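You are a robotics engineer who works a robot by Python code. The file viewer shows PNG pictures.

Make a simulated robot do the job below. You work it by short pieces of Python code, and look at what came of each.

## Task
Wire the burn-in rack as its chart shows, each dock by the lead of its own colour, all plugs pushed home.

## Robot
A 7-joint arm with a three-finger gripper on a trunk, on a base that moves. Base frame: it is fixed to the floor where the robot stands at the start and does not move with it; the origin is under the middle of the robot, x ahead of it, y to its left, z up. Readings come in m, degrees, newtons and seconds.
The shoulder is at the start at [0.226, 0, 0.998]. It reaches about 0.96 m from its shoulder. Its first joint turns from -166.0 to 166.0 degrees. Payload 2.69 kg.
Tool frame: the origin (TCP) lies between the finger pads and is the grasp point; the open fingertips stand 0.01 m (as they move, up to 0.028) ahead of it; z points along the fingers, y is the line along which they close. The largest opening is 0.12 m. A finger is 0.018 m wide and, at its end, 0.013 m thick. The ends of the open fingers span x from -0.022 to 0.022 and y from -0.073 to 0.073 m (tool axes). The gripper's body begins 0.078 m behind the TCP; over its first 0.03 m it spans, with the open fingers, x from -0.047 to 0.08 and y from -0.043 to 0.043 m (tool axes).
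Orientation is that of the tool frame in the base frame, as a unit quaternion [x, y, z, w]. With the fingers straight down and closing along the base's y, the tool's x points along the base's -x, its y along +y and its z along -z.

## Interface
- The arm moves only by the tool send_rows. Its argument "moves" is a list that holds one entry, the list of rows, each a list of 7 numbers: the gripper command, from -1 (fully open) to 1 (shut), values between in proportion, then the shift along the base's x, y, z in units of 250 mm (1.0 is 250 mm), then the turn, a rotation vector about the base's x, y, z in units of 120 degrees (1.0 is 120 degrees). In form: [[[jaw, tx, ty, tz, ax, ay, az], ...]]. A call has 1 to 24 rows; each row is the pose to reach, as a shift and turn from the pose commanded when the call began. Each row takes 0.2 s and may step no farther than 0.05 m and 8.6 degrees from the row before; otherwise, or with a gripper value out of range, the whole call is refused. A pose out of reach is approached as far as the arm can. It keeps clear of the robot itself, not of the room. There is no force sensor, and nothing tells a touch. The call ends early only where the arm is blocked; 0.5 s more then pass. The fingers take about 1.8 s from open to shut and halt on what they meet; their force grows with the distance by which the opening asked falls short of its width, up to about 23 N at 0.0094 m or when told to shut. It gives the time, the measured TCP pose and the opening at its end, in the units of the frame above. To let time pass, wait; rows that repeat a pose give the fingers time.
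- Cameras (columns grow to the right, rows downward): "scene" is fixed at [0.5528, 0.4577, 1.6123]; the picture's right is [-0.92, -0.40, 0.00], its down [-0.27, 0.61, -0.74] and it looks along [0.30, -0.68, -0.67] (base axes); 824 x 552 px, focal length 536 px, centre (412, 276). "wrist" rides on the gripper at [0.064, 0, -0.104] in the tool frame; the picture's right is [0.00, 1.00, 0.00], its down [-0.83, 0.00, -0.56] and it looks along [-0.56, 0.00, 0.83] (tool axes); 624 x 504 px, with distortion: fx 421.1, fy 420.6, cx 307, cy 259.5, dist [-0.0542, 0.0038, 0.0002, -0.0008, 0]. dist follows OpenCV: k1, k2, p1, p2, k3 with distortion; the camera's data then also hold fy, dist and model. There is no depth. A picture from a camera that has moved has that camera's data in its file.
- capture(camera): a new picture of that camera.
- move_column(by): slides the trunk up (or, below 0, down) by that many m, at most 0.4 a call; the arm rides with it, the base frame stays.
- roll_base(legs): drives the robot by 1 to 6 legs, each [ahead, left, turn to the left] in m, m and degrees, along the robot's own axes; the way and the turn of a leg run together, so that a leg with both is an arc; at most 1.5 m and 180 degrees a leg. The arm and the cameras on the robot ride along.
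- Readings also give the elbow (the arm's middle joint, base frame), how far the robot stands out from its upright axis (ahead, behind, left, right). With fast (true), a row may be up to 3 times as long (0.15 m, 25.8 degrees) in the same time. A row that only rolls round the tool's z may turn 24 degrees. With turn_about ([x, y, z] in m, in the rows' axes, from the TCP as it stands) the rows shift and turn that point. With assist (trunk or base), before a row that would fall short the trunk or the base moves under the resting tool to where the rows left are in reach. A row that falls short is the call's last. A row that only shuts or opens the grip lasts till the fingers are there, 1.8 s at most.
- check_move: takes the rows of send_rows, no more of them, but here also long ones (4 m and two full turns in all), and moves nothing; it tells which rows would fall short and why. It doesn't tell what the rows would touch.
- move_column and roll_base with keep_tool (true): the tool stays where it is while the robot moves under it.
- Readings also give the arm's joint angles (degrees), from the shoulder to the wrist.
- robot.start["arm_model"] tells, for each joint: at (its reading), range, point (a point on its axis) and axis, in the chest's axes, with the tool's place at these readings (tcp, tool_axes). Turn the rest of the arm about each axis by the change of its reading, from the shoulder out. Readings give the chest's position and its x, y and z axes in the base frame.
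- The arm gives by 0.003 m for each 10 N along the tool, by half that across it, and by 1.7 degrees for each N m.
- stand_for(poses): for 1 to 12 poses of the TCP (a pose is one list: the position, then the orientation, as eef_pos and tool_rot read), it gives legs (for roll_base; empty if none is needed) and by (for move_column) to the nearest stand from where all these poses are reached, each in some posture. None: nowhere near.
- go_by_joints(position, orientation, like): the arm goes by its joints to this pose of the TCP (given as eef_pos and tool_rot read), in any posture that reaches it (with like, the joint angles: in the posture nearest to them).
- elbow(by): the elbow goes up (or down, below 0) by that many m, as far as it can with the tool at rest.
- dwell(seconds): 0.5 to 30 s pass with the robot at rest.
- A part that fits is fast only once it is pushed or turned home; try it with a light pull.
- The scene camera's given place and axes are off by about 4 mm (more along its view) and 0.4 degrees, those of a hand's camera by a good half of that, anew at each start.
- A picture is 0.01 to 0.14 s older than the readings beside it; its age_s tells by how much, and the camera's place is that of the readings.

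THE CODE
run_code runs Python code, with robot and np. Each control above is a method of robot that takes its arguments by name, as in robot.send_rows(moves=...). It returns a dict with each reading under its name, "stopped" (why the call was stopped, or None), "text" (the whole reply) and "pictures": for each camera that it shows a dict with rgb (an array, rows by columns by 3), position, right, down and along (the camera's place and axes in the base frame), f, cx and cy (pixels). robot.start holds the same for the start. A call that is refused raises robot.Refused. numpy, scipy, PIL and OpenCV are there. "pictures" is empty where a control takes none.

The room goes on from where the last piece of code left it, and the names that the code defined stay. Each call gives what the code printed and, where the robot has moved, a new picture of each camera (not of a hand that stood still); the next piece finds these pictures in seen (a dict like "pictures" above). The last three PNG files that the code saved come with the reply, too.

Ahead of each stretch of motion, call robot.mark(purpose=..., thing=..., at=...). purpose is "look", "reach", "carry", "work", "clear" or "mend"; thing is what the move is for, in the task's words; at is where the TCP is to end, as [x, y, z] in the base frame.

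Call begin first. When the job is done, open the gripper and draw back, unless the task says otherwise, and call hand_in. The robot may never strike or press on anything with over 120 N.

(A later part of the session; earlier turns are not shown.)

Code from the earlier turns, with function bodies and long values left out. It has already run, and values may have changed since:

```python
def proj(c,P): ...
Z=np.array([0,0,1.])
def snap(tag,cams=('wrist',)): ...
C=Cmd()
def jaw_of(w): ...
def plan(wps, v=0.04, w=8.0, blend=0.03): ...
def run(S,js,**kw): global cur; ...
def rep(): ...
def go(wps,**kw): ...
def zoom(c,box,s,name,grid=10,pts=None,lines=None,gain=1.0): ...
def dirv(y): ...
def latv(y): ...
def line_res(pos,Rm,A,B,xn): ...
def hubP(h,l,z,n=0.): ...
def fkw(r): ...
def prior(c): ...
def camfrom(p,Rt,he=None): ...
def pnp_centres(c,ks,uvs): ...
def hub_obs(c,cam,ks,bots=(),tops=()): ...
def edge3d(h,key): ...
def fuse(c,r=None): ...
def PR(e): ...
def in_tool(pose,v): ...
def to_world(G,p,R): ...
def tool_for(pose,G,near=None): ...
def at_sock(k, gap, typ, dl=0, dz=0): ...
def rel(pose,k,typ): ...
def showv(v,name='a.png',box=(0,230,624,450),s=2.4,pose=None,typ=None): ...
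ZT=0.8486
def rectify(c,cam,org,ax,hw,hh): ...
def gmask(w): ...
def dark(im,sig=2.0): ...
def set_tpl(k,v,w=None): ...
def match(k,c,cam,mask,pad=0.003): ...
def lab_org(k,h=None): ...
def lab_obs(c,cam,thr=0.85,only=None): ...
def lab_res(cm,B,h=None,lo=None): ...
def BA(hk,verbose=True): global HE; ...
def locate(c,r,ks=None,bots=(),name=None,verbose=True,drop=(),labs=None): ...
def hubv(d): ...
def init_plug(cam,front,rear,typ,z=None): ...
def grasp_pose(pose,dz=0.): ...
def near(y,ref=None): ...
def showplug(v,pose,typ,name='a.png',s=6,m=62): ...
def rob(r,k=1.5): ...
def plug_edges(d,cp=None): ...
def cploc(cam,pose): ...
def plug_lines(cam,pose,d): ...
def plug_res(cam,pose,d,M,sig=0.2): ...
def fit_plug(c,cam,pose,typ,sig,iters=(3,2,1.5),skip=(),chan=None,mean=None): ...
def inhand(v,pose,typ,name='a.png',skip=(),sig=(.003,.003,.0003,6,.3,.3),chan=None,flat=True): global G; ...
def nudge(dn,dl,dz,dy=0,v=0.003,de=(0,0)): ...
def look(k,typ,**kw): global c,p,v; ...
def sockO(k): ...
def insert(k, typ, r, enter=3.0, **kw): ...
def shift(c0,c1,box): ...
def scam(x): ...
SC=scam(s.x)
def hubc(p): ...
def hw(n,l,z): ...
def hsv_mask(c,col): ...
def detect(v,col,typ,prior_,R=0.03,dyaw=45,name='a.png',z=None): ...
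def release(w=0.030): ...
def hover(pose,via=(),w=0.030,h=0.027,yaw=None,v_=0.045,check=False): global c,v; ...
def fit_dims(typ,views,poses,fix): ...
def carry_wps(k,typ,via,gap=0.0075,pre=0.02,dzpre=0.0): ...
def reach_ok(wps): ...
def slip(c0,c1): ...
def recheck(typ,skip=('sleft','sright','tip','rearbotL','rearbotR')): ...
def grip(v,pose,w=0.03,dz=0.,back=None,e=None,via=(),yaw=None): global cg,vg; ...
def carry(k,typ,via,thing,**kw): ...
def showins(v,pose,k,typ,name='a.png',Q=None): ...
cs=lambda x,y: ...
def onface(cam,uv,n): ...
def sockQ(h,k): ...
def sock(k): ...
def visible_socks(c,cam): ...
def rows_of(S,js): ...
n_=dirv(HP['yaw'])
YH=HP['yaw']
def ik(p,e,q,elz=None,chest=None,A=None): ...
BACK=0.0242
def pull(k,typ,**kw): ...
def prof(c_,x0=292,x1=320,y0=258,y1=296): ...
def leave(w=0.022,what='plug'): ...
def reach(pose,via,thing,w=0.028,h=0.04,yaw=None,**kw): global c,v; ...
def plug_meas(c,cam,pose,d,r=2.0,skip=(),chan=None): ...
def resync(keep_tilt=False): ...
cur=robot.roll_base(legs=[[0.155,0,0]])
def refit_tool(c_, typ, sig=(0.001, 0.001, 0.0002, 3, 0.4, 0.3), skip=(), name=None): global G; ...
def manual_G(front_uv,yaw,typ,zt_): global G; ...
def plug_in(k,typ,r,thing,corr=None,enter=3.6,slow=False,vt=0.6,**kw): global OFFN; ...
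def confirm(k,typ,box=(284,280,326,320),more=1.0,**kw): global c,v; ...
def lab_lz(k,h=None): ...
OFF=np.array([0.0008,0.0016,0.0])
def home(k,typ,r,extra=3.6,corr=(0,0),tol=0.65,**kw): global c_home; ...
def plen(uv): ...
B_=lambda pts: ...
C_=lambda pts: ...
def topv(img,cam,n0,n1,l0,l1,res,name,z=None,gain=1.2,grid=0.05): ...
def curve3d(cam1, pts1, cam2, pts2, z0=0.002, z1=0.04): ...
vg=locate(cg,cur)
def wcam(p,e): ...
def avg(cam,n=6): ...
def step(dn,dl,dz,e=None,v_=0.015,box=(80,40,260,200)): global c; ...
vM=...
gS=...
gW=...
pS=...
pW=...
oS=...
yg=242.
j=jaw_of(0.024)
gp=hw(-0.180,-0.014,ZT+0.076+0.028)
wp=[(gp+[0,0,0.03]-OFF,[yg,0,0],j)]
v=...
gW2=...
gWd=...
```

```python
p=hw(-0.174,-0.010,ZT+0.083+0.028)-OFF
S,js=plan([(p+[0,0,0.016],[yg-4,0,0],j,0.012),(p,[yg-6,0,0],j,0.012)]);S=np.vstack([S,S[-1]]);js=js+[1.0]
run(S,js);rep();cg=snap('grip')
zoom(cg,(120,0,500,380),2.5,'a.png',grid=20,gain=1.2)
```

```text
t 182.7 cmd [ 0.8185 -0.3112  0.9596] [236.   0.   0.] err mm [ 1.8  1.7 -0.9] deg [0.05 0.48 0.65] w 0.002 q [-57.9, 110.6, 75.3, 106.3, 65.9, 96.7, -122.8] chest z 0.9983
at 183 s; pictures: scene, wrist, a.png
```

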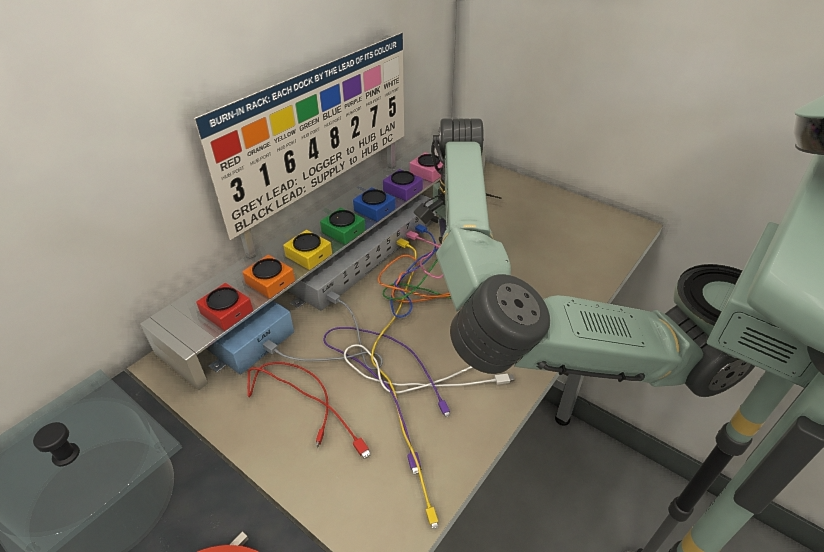

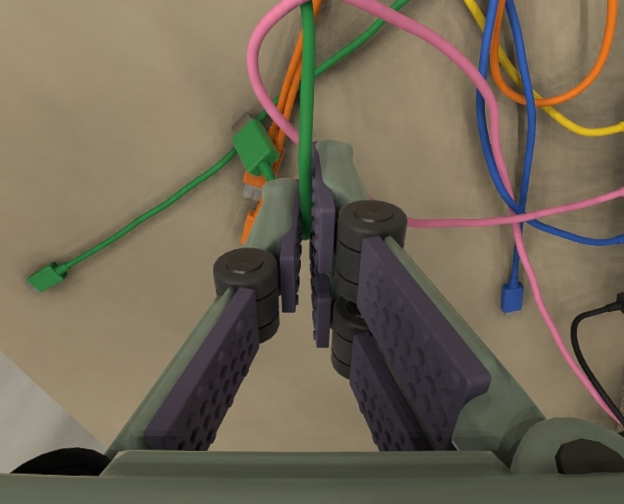

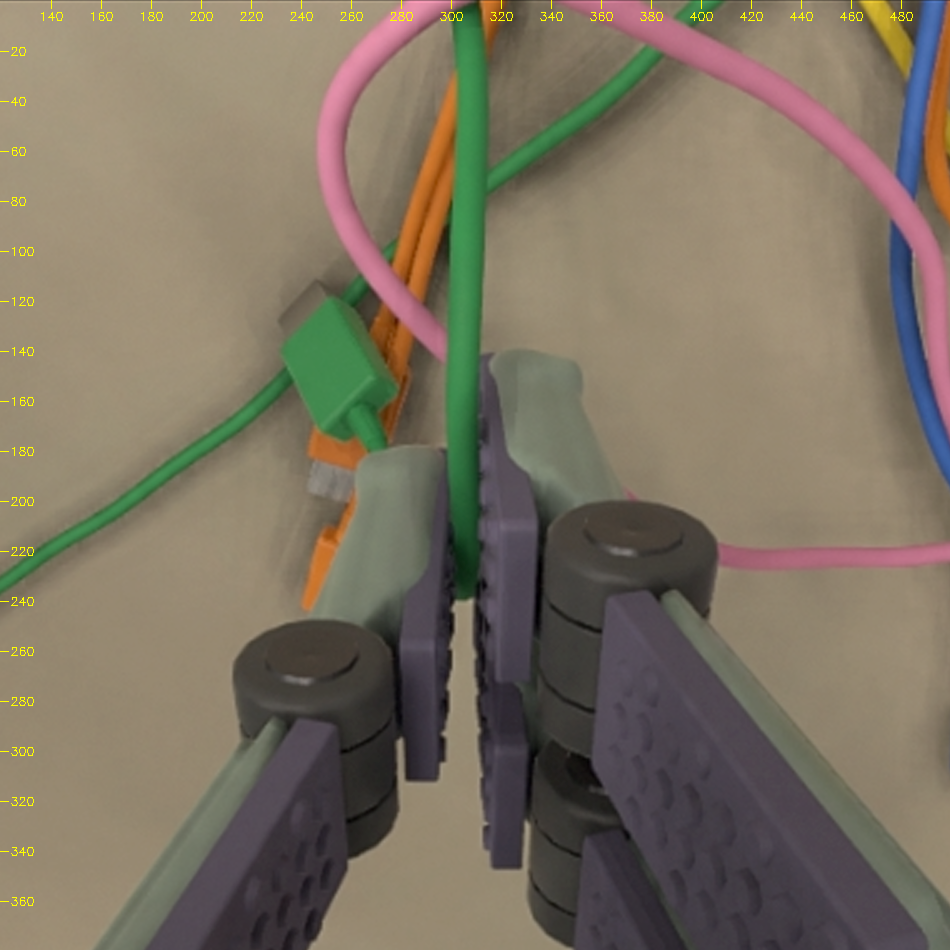

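```python
wp=[(C.p+[0,0,0.022]-0.012*n_,[228,3,0],1,0.02),(hw(-0.28,0.03,ZT+0.122),[174,12,0],1,0.03),(hw(-0.272,0.033,ZT+0.095),[170,14,0],1,0.02),(hw(-0.245,0.038,ZT+0.048),[170,14,0],1,0.02)]
if reach_ok(wp):
    robot.mark(purpose='mend',thing='green lead, big plug laid flat',at=[float(x) for x in wp[-1][0]])
    go(wp,w=8.3);c=snap('lay');sc=avg('scene',3);zoom(sc,(365,215,585,365),5,'b.png',grid=10,gain=1.3)
```

```text
t 186.0 cmd [ 0.7616 -0.2462  0.8966] [170.  14.   0.] err mm [ 0.7  1.8 -0.7] deg [-0.09  0.4   0.23] w 0.002 q [-65.8, 104.8, 80.4, 112.9, 60.8, 101.1, -54.3] chest z 0.9982
at 186 s; pictures: scene, wrist, b.png
```

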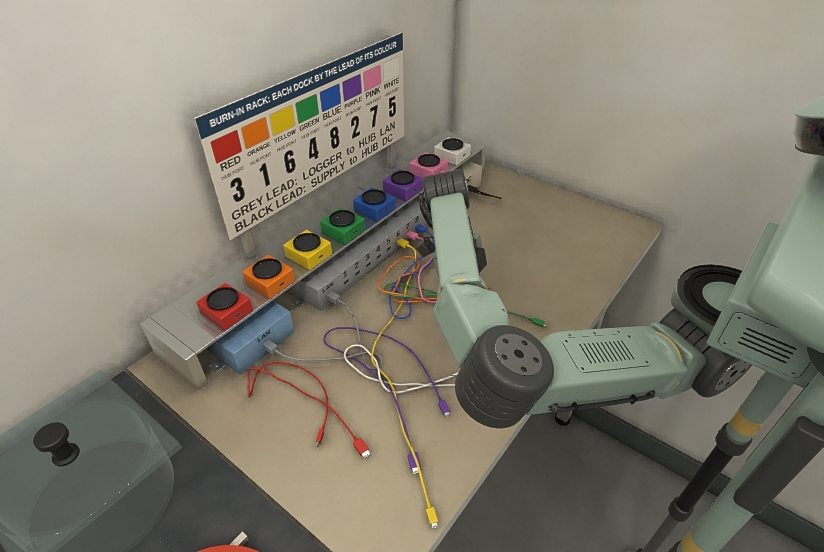

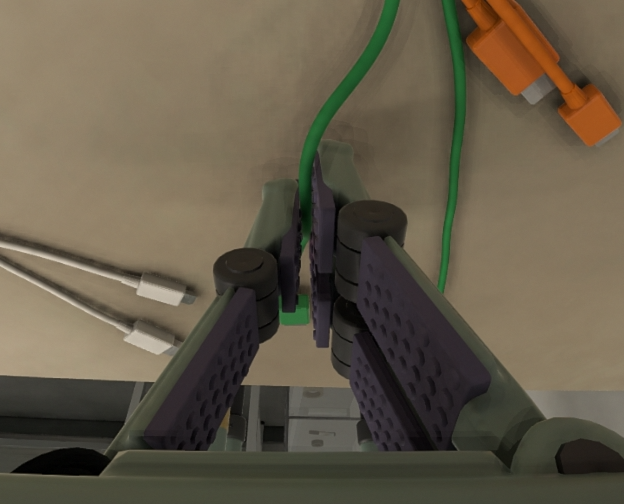

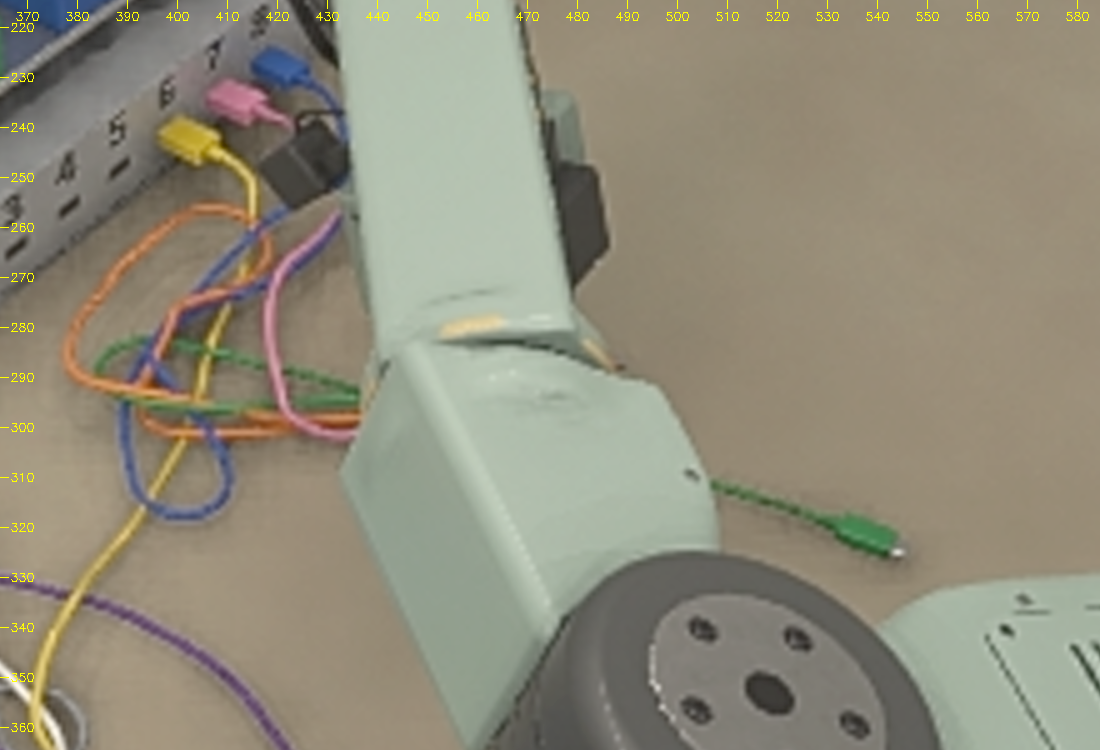

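```python
po=init_plug(vM['cam'],(379,258),(358,246),'C',z=ZT+0.005);print(po,hubc(po))
robot.mark(purpose='clear',thing='green lead',at=[float(x) for x in C.p+0.04*Z]);release(0.028)
yo=po[3]%360
w0=(C.p+0.045*Z,[172,10,0],jaw_of(0.028),0.025)
po2=po.copy();po2[:3]+=0.02*dirv(yo)
reach(po2,[w0],'orange lead, small plug',w=0.028,h=0.05,yaw=yo)
sc=avg('scene',3);zoom(c,(120,0,500,380),2.5,'a.png',grid=20,gain=1.2);zoom(sc,(365,215,585,365),5,'b.png',grid=10,gain=1.3)
```

```text
[   0.758    -0.3472    0.8536 -134.6576    0.        0.    ] [-0.2248 -0.061  -0.0204]
t 189.3 cmd [ 0.7601 -0.3458  0.9272] [225.3424   0.       0.    ] err mm [1.4 0.8 0.9] deg [0.05 0.49 0.29] w 0.0281 q [-56.8, 111.4, 76.3, 117.0, 64.7, 91.4, -122.8] chest z 0.997
locate [] [] d mm [0. 0. 0.] deg [0. 0. 0.] rms 0.0 off [1.4  0.75 0.09]
at 189 s; pictures: scene, wrist, a.png, b.png
```

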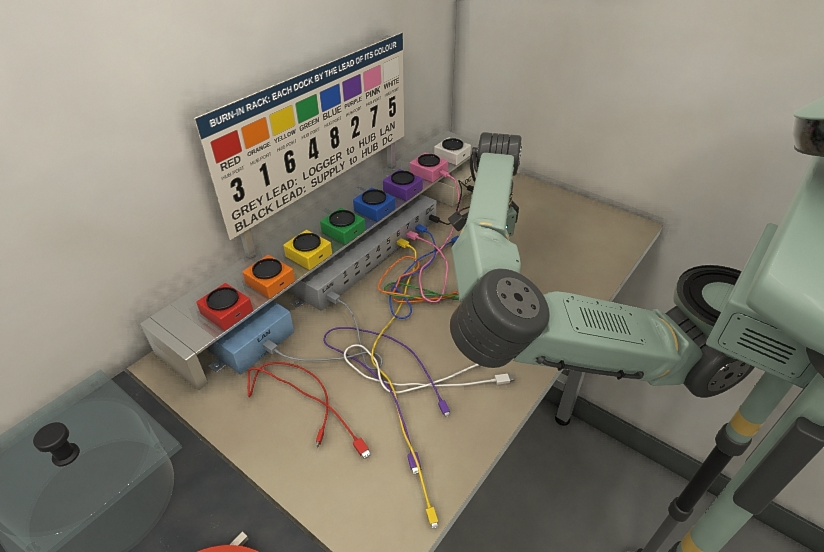

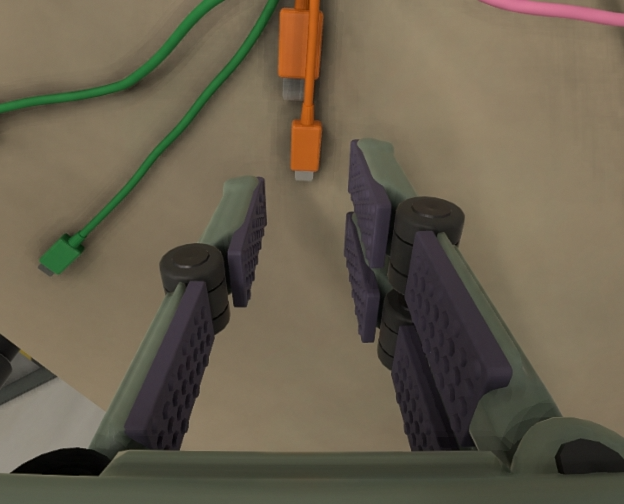

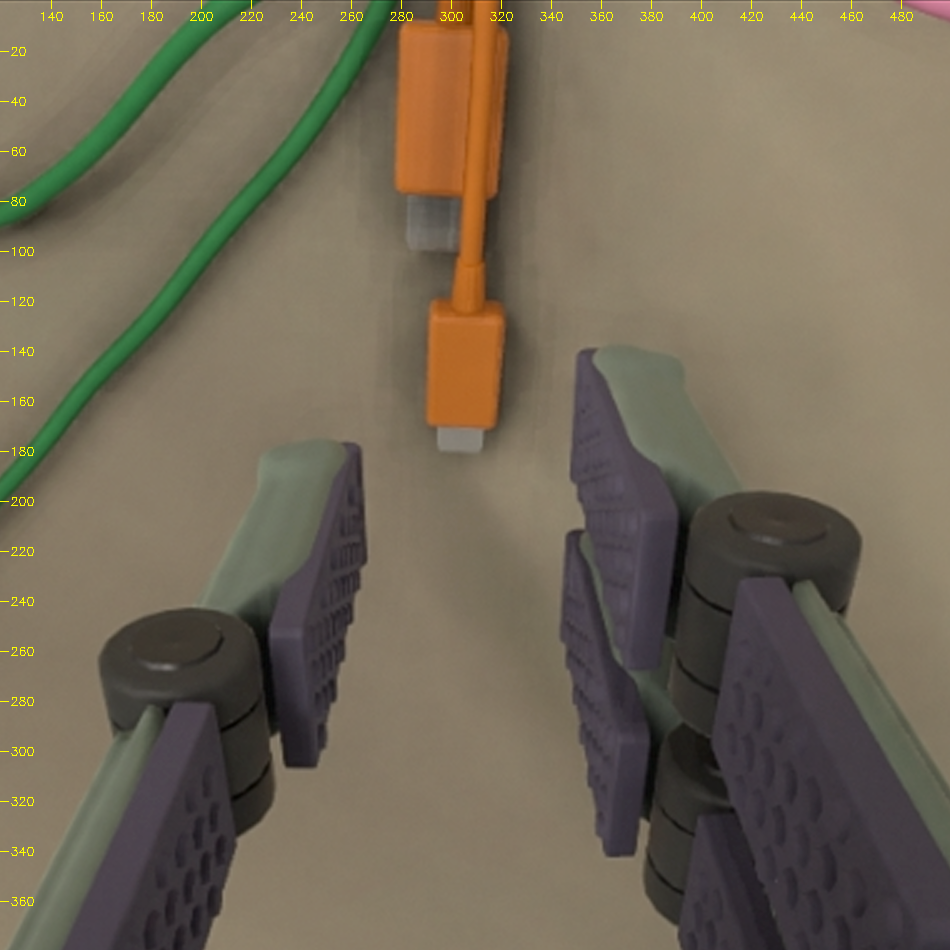

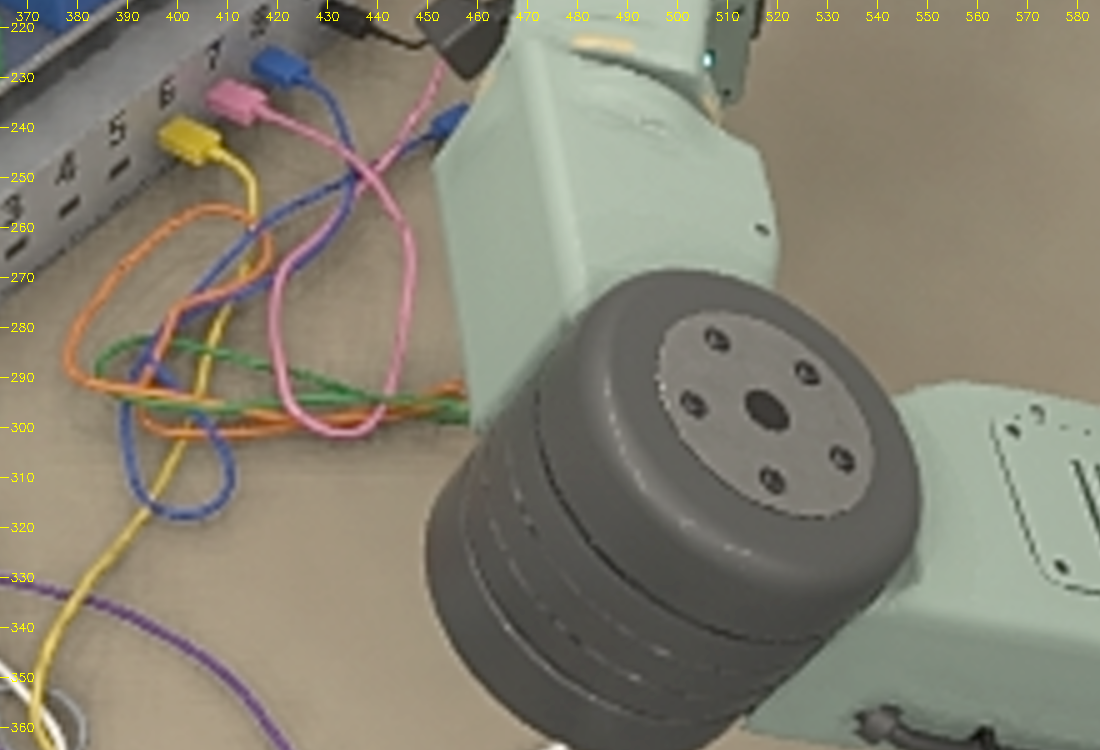

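```python
po=detect(v,'orange','C',po,R=0.006,dyaw=10,name=None)
grip(v,po,0.025,dz=-0.0005,back=0.011)
print(cur['gripper_width'])
if 0.010<cur['gripper_width']<0.0145:
    tp=hw(-0.225,-0.215,C.p[2])
    wp=[(C.p+[0,0,0.014]+0.015*dirv(C.e[0]),C.e.copy(),1,0.02),(tp+[0,0,0.014],[230,0,0],1,0.035),(tp+[0,0,0.0005],[228,0,0],1,0.012)]
    if reach_ok(wp):
        robot.mark(purpose='mend',thing='orange lead, small plug drawn clear',at=[float(x) for x in tp])
        go(wp,w=8.3);sc=avg('scene',3);zoom(sc,(365,215,585,365),5,'b.png',grid=10,gain=1.3)
```

```text
detect orange C score 1.05 [   0.7564   -0.3499    0.852  -137.5283   -0.1944   -0.0532] fit 1.65 hub [-0.2257 -0.064 ]
t 191.2 cmd [ 0.7633 -0.3435  0.8767] [222.4717   0.       0.    ] err mm [-0.2  1.6 -1. ] deg [0.19 0.21 0.53] w 0.0129 q [-57.1, 108.1, 81.5, 120.4, 70.2, 87.3, -121.0] chest z 0.9972
locate [] [] d mm [0. 0. 0.] deg [0. 0. 0.] rms 0.0 off [-0.46  1.68  0.34]
0.0129
t 193.1 cmd [ 0.7215 -0.4968  0.8772] [228.   0.   0.] err mm [0.5 1.7 1.1] deg [-0.1   0.31  0.99] w 0.0129 q [-31.6, 108.5, 84.7, 112.3, 71.5, 86.9, -143.2] chest z 0.9993
at 193 s; pictures: scene, wrist, b.png
```

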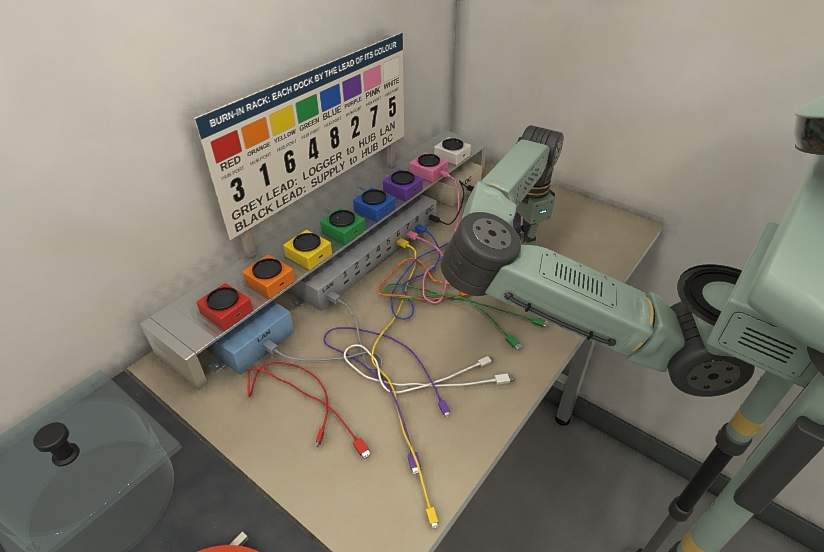

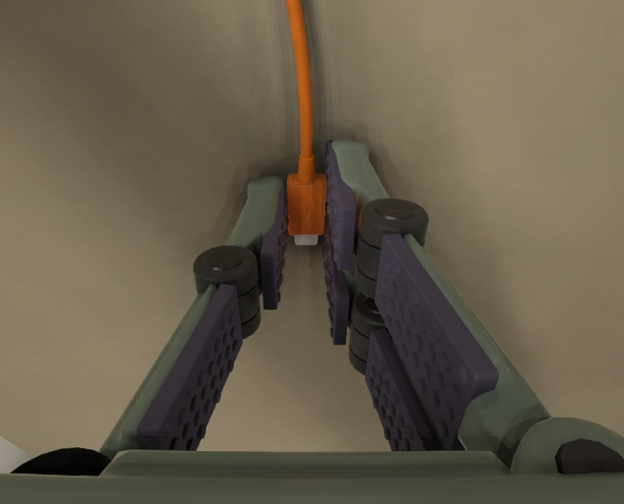

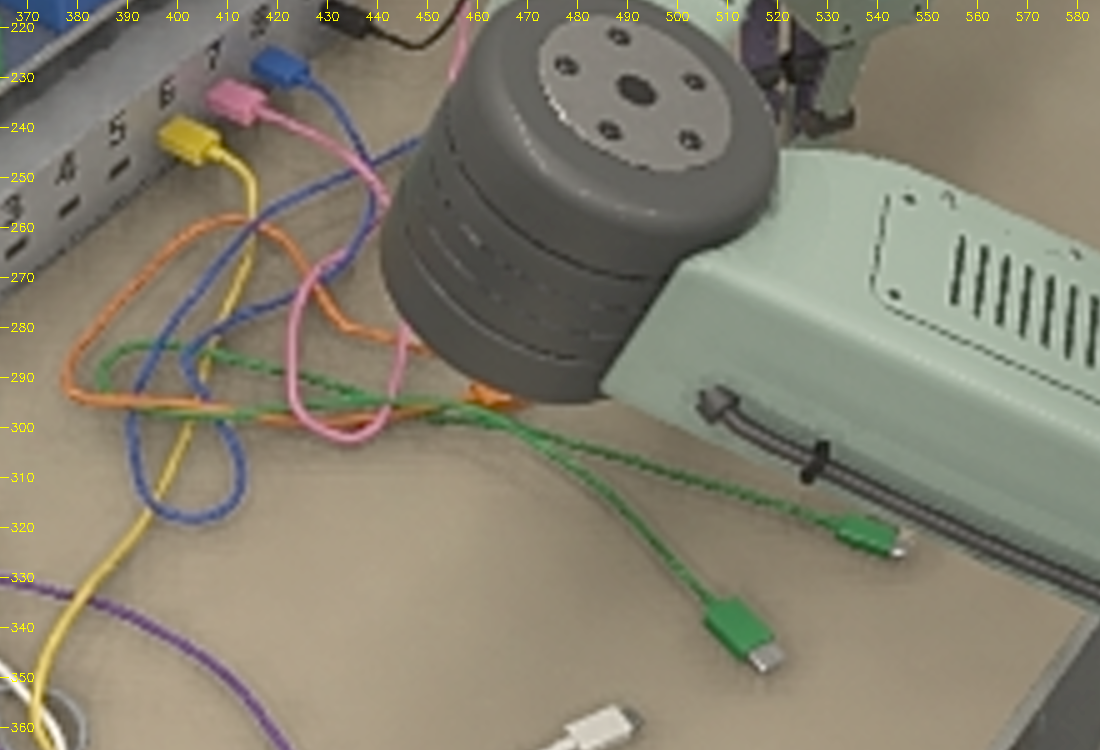

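```python
pose=init_plug(SC,(516,347),(507.5,337.5),'A');print(pose,hubc(pose))
robot.mark(purpose='clear',thing='orange lead',at=[float(x) for x in C.p+0.04*Z]);release(0.028)
w0=(C.p+0.04*Z,C.e.copy(),jaw_of(0.028),0.025)
reach(pose,[w0,(hw(-0.27,-0.08,ZT+0.10),185,jaw_of(0.028))],'green lead, big plug',w=0.028,h=0.035,yaw=pose[3]%360)
pose=detect(v,'green','A',pose)
```

```text
[  0.6573  -0.2126   0.8528 142.5424   0.       0.    ] [-0.3543  0.046  -0.0212]
t 197.1 cmd [ 0.6757 -0.229   0.9122] [142.5424   0.       0.    ] err mm [ 1.5  1.6 -0.4] deg [-0.1   0.36  0.36] w 0.028 q [-80.6, 101.8, 65.6, 136.8, 63.4, 97.3, -37.1] chest z 0.9976
locate [] [] d mm [0. 0. 0.] deg [0. 0. 0.] rms 0.0 off [ 0.15  2.05 -0.38]
detect green A score 1.05 [  0.6571  -0.2205   0.8529 145.1788  -0.02    -0.0474] fit 1.37 hub [-0.3527  0.0384]
at 197 s; pictures: scene, wrist, a.png
```

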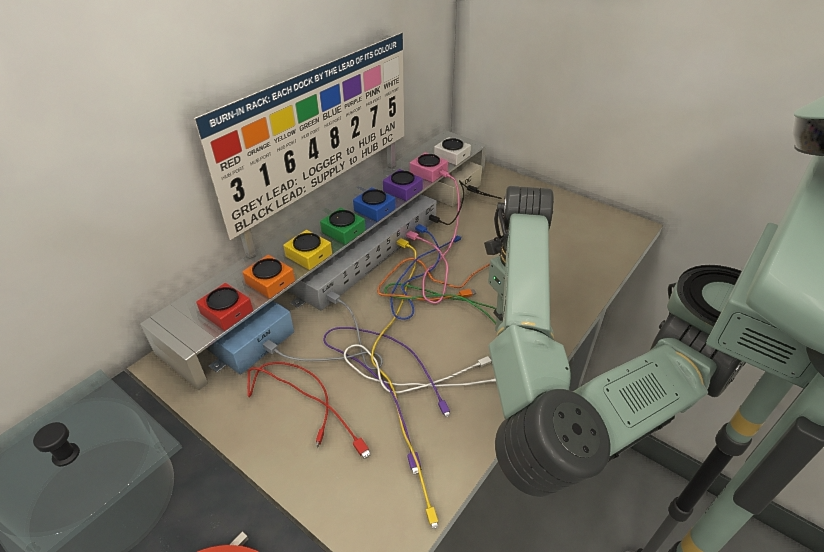

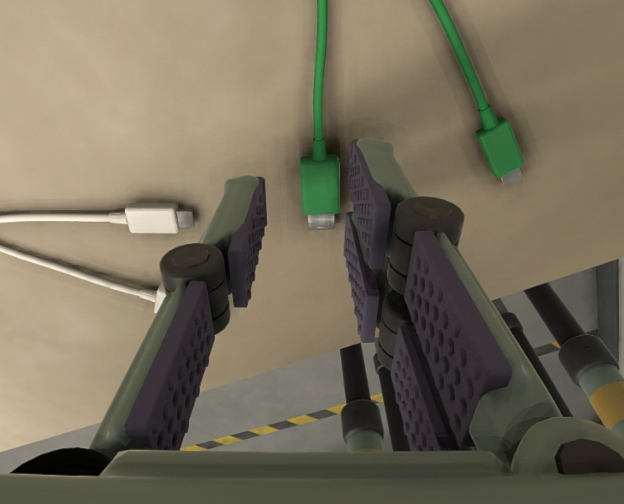

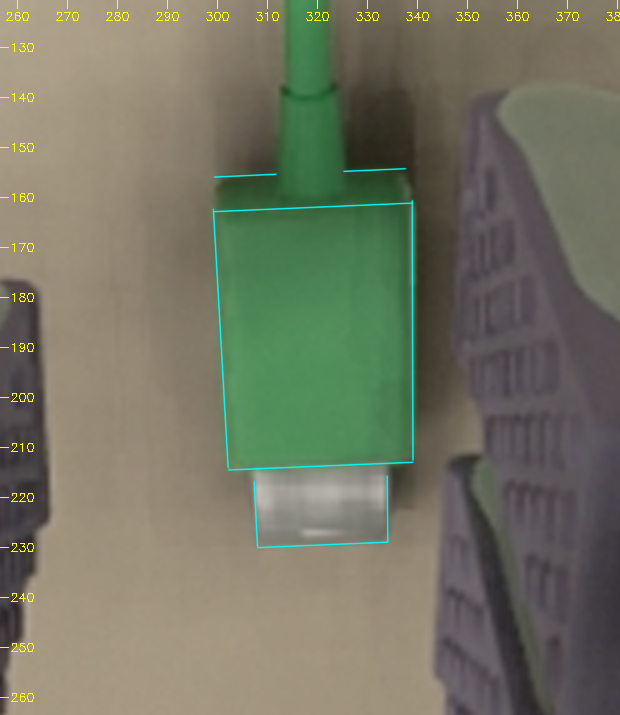

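```python
grip(v,pose,0.028);ph=inhand(vg,pose,'A','b.png')
```

```text
t 199.1 cmd [ 0.6762 -0.2361  0.8774] [145.1788   0.       0.    ] err mm [2.2 2.4 1. ] deg [0.02 0.18 0.18] w 0.0159 q [-79.5, 100.9, 71.2, 139.0, 68.4, 93.8, -41.4] chest z 0.9976
locate [] [] d mm [0. 0. 0.] deg [0. 0. 0.] rms 0.0 off [1.18 2.88 0.7 ]
in hand [-25.42  -0.17  25.31] ypr [ 0.18 -0.54 -0.29] z 0.00426 fit 1.59
at 199 s; pictures: scene, wrist, b.png
```

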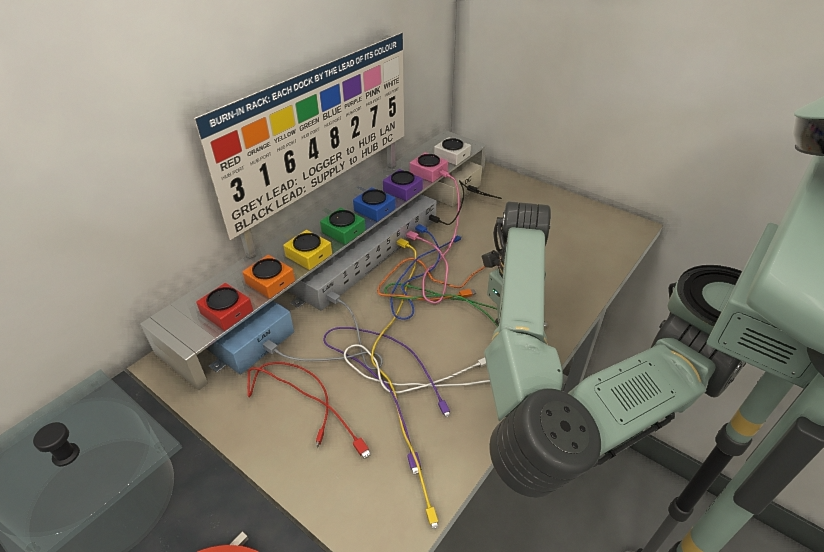

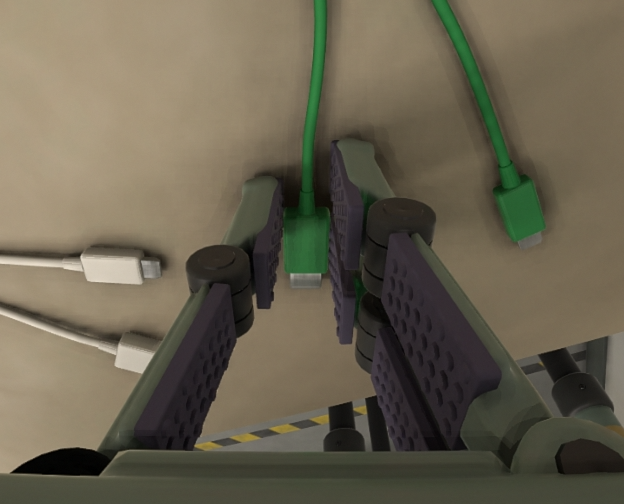

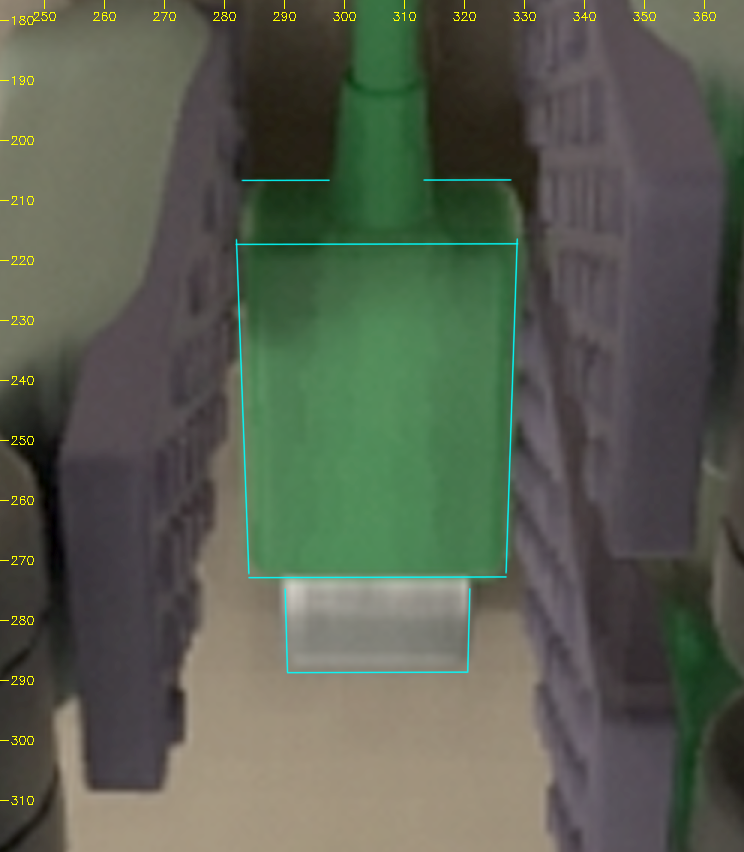

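```python
via=[(C.p+[0,0,0.03],C.e+[-8,0,0],1,0.025),(hw(-0.27,0.085,ZT+0.115),88,1),(hw(-0.15,0.07,ZT+0.13),20,1),(hw(-0.06,0.02,ZT+0.10),YH,1,0.035)]
r=carry('4','A',via,'green lead, big plug to hub port 4',pre=0.006,dzpre=0.012)
```

```text
t 204.2 cmd [ 0.9534 -0.3159  0.8991] [-13.8062   0.       0.    ] err mm [-0.4  1.4 -0.6] deg [0.02 0.26 0.72] w 0.0159 q [-43.6, 100.3, 81.9, 80.7, 81.6, 99.6, 141.2] chest z 0.9998
locate ['1', '4'] ['1', '4', '6', '7'] d mm [0.17 0.1  0.32] deg [-0.15  0.    0.03] rms 0.83 off [-0.65  1.41  0.29]
gap,lat,vert,yaw,pitch,roll [ 8.66 -0.17  0.15  0.06 -0.24  0.29]
at 204 s; pictures: scene, wrist, a.png
```

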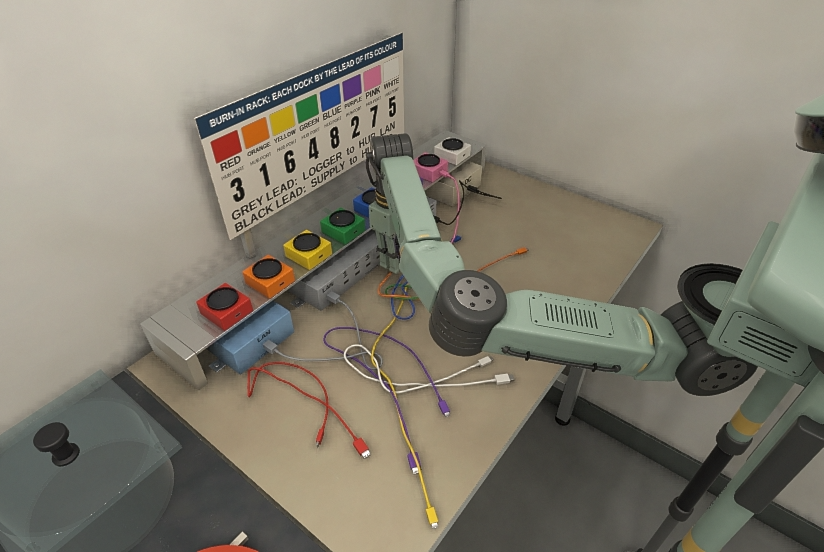

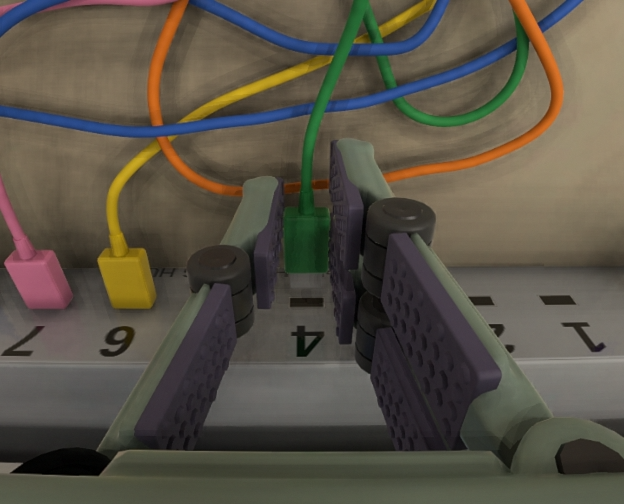

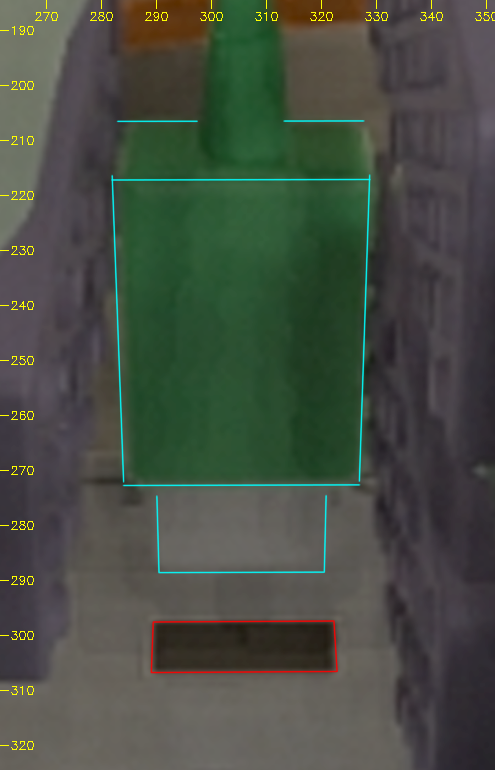

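```python
r=plug_in('4','A',r,'green lead, big plug into hub port 4',corr=(-0.17,-0.1),enter=3.3)
```

```text
t 205.6 cmd [ 0.9659 -0.3188  0.8992] [-13.8472   0.       0.    ] err mm [-0.9  2.   1.4] deg [-0.05  0.04  0.58] w 0.0159 q [-41.8, 100.4, 82.5, 77.2, 81.9, 99.8, 143.0] chest z 1.0
locate ['1', '2'] ['1', '2', '4', '6', '7'] d mm [-0.26  0.44 -0.71] deg [-0.08 -0.02  0.1 ] rms 1.04 off [-2.13  1.78  0.33]
gap,lat,vert,yaw,pitch,roll [-2.53  0.31  0.16  0.02 -0.45  0.22]
t 206.8 cmd [ 0.9741 -0.321   0.8992] [-13.8472   0.       0.    ] err mm [-4.6  3.3 -0.7] deg [ 0.18 -0.31  0.66] w 0.0159 q [-40.5, 100.4, 82.8, 74.8, 81.9, 100.3, 144.1] chest z 1.0001
locate ['1', '2'] ['1', '2', '4', '6'] d mm [ 0.09 -0.51  0.38] deg [-0.03 -0.02 -0.01] rms 0.91 off [-4.61  1.43  0.48]
gap,lat,vert,yaw,pitch,roll [-8.38 -0.1   0.09  0.14 -0.82  0.34]
press 22 N; shoulder gap 0.15
t 207.6 cmd [ 0.9699 -0.3199  0.8992] [-13.8472   0.       0.    ] err mm [-0.6  2.3 -1. ] deg [0.18 0.27 0.61] w 0.0159 q [-41.2, 100.4, 82.6, 76.0, 82.2, 99.7, 143.4] chest z 0.9998
locate ['1', '2'] ['1', '2', '4', '6'] d mm [0.04 0.5  0.41] deg [-0.01  0.01  0.08] rms 0.67 off [-0.51  1.43  0.25]
gap,lat,vert,yaw,pitch,roll [-8.36 -0.06  0.19  0.22 -0.27  0.31]
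pull 5 N; shoulder gap 0.1
at 208 s; pictures: scene, wrist, a.png
```

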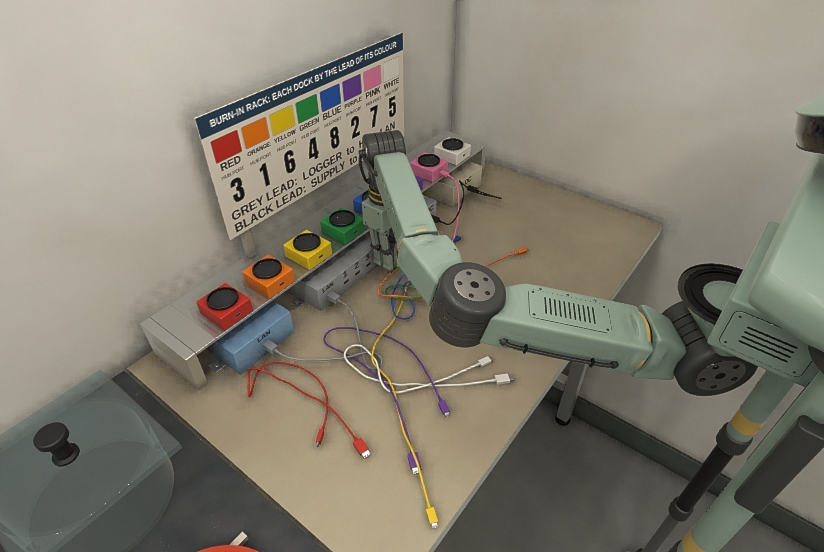

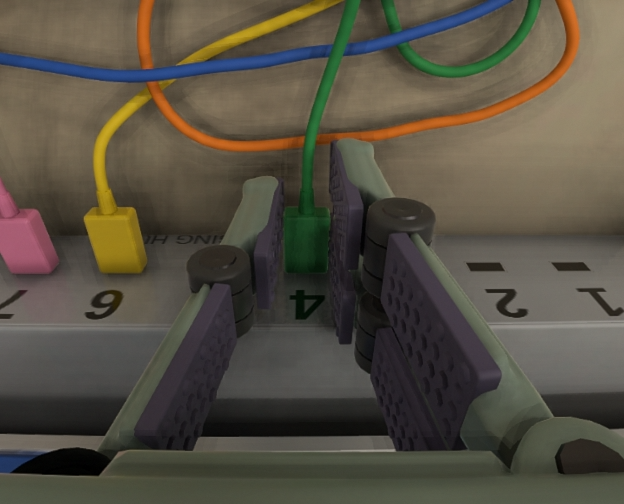

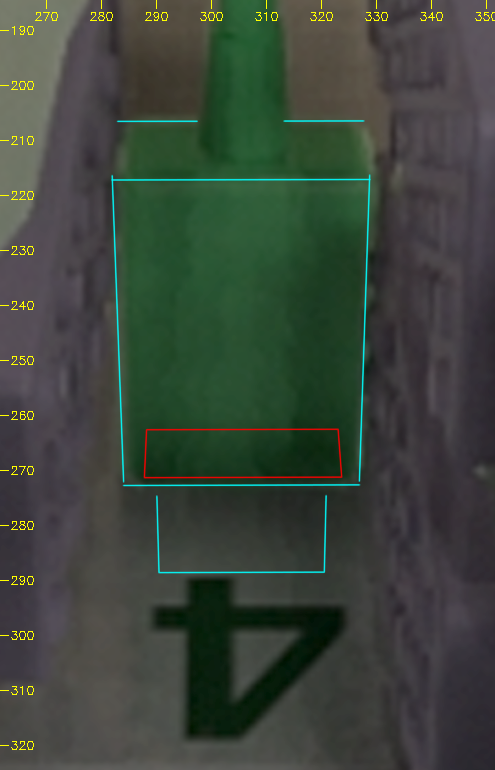

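```python
pose=init_plug(SC,(470,292.5),(460,292.5),'A');print(pose,hubc(pose))
pose[3]=222;w0=leave(0.024,'green lead, big plug')
j=jaw_of(0.026)
reach(pose,[w0,(hw(-0.07,0.01,ZT+0.13),10,j),(hw(-0.17,-0.02,ZT+0.14),170,j)],'orange lead, big plug',w=0.026,h=0.07,yaw=222)
zoom(c,(0,0,624,400),1.8,'b.png',grid=50,gain=1.2);sc=avg('scene',3);zoom(sc,(365,215,585,365),5,'a.png',grid=10,gain=1.3)
```

```text
[   0.7808   -0.3151    0.8528 -155.914     0.        0.    ] [-0.2101 -0.0244 -0.0212]
t 213.0 cmd [ 0.798  -0.3005  0.9472] [222.   0.   0.] err mm [2.7 1.6 0.9] deg [-0.16  0.2   0.54] w 0.0256 q [-61.8, 111.9, 75.7, 111.5, 64.4, 93.7, -109.4] chest z 0.9976
locate [] [] d mm [0. 0. 0.] deg [0. 0. 0.] rms 0.0 off [0.99 1.71 0.38]
at 213 s; pictures: scene, wrist, b.png, a.png
```

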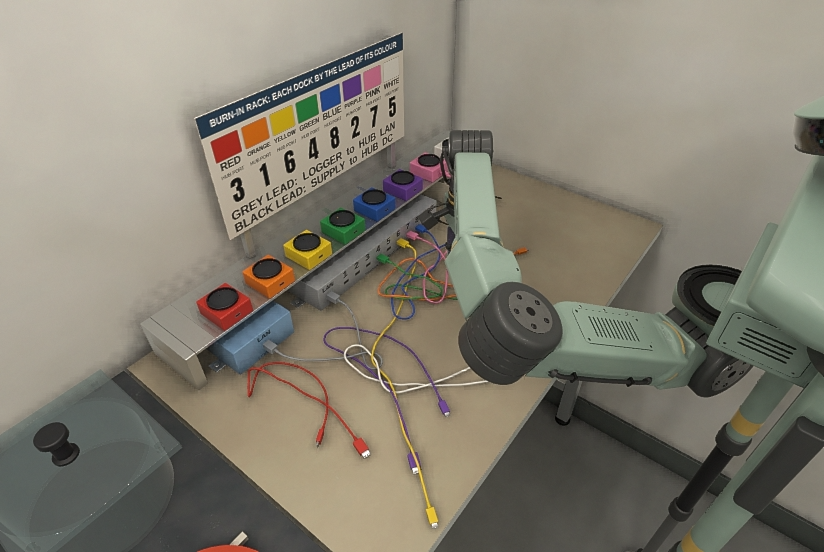

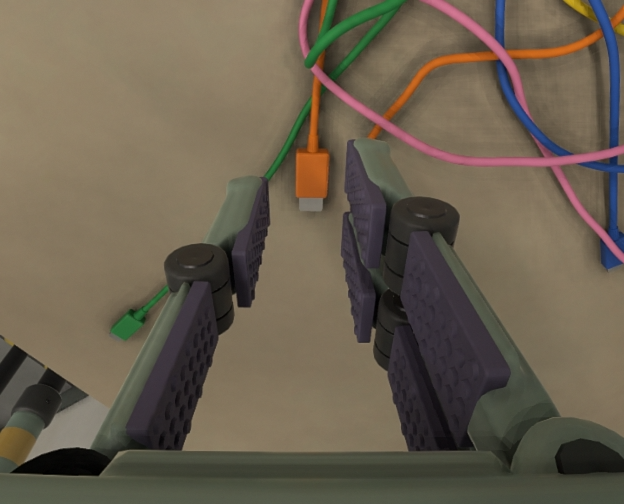

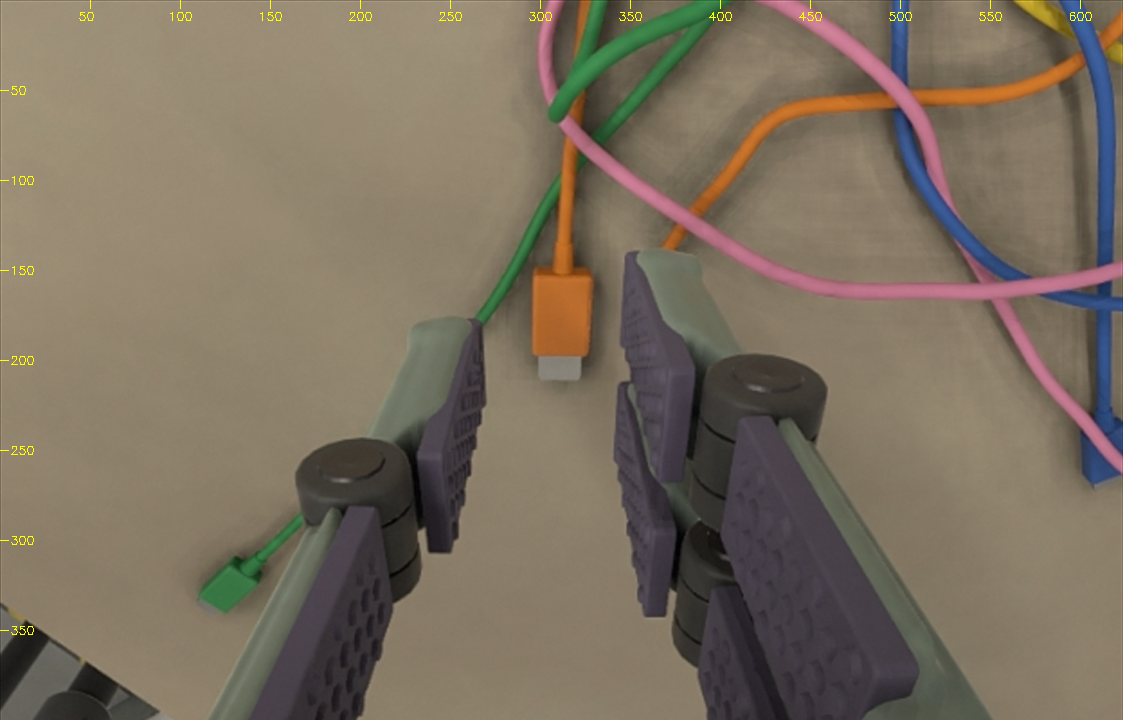

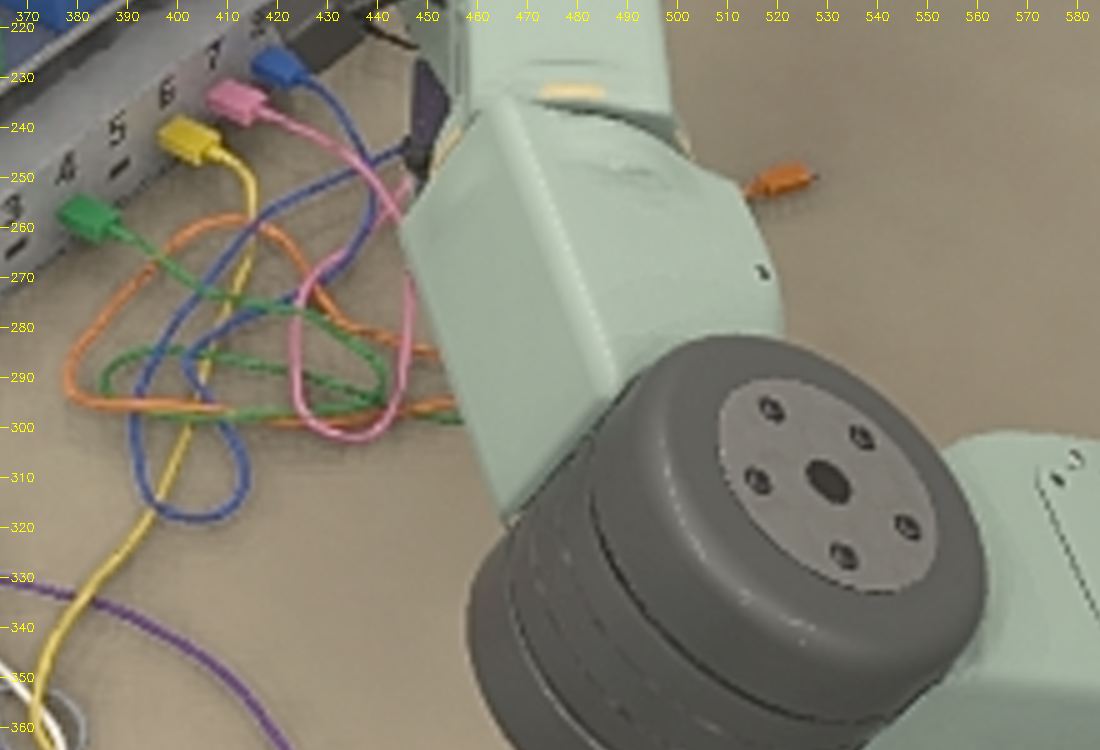

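```python
pose=detect(v,'orange','A',pose,R=0.012,dyaw=15,name='a.png')
Pc=curve3d(v['cam'],[(305,55),(325,80),(350,98),(385,123),(420,147),(460,160)],SC,[(436,302),(441,299),(444,293),(446,282),(447,270),(445,260),(441,251)],0.005,0.07)
def foot(v,pose,w,z=0.002,back=BACK,lat=0.,name='b.png',box=(220,20,440,260),extra=()):
    ax=dirv(pose[3]);la=latv(pose[3]);b=pose[:3]-back*ax+lat*la;b[2]=ZT+z;h=w/2
    th=np.array([b+a*ax-t*la for a,t in [(-.009,h),(.009,h),(.009,h+.013),(-.009,h+.013),(-.009,h)]])
    fi=np.array([b+a*ax+t*la for a,t in [(-.022,h),(.022,h),(.022,h+.013),(-.022,h+.013),(-.022,h)]])
    ex=[np.c_[e[:,:2],np.full(len(e),ZT+z)] for e in extra]
    zoom(v['c'],box,4,name,grid=20,lines=[proj(v['cam'],th),proj(v['cam'],fi)]+[(proj(v['cam'],e),(255,0,255)) for e in ex],gain=1.2)
foot(v,pose,0.022,extra=[Pc])
```

```text
detect orange A score 1.03 [  0.7803  -0.3205   0.8528 220.6577  -0.0955   0.0067] fit 1.36 hub [-0.2093 -0.0298]
(305, 55) n,l [-0.1739  0.027 ] h 0.011 res 0.08
(325, 80) n,l [-0.172   0.0153] h 0.0185 res 0.04
(350, 98) n,l [-0.1669  0.005 ] h 0.025 res 0.04
(385, 123) n,l [-0.16   -0.0077] h 0.0375 res 0.09
(420, 147) n,l [-0.1542 -0.0113] h 0.0665 res 0.06
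(460, 160) n,l [-0.144  -0.0266] h 0.06 res 0.81
at 213 s; pictures: a.png, b.png
```

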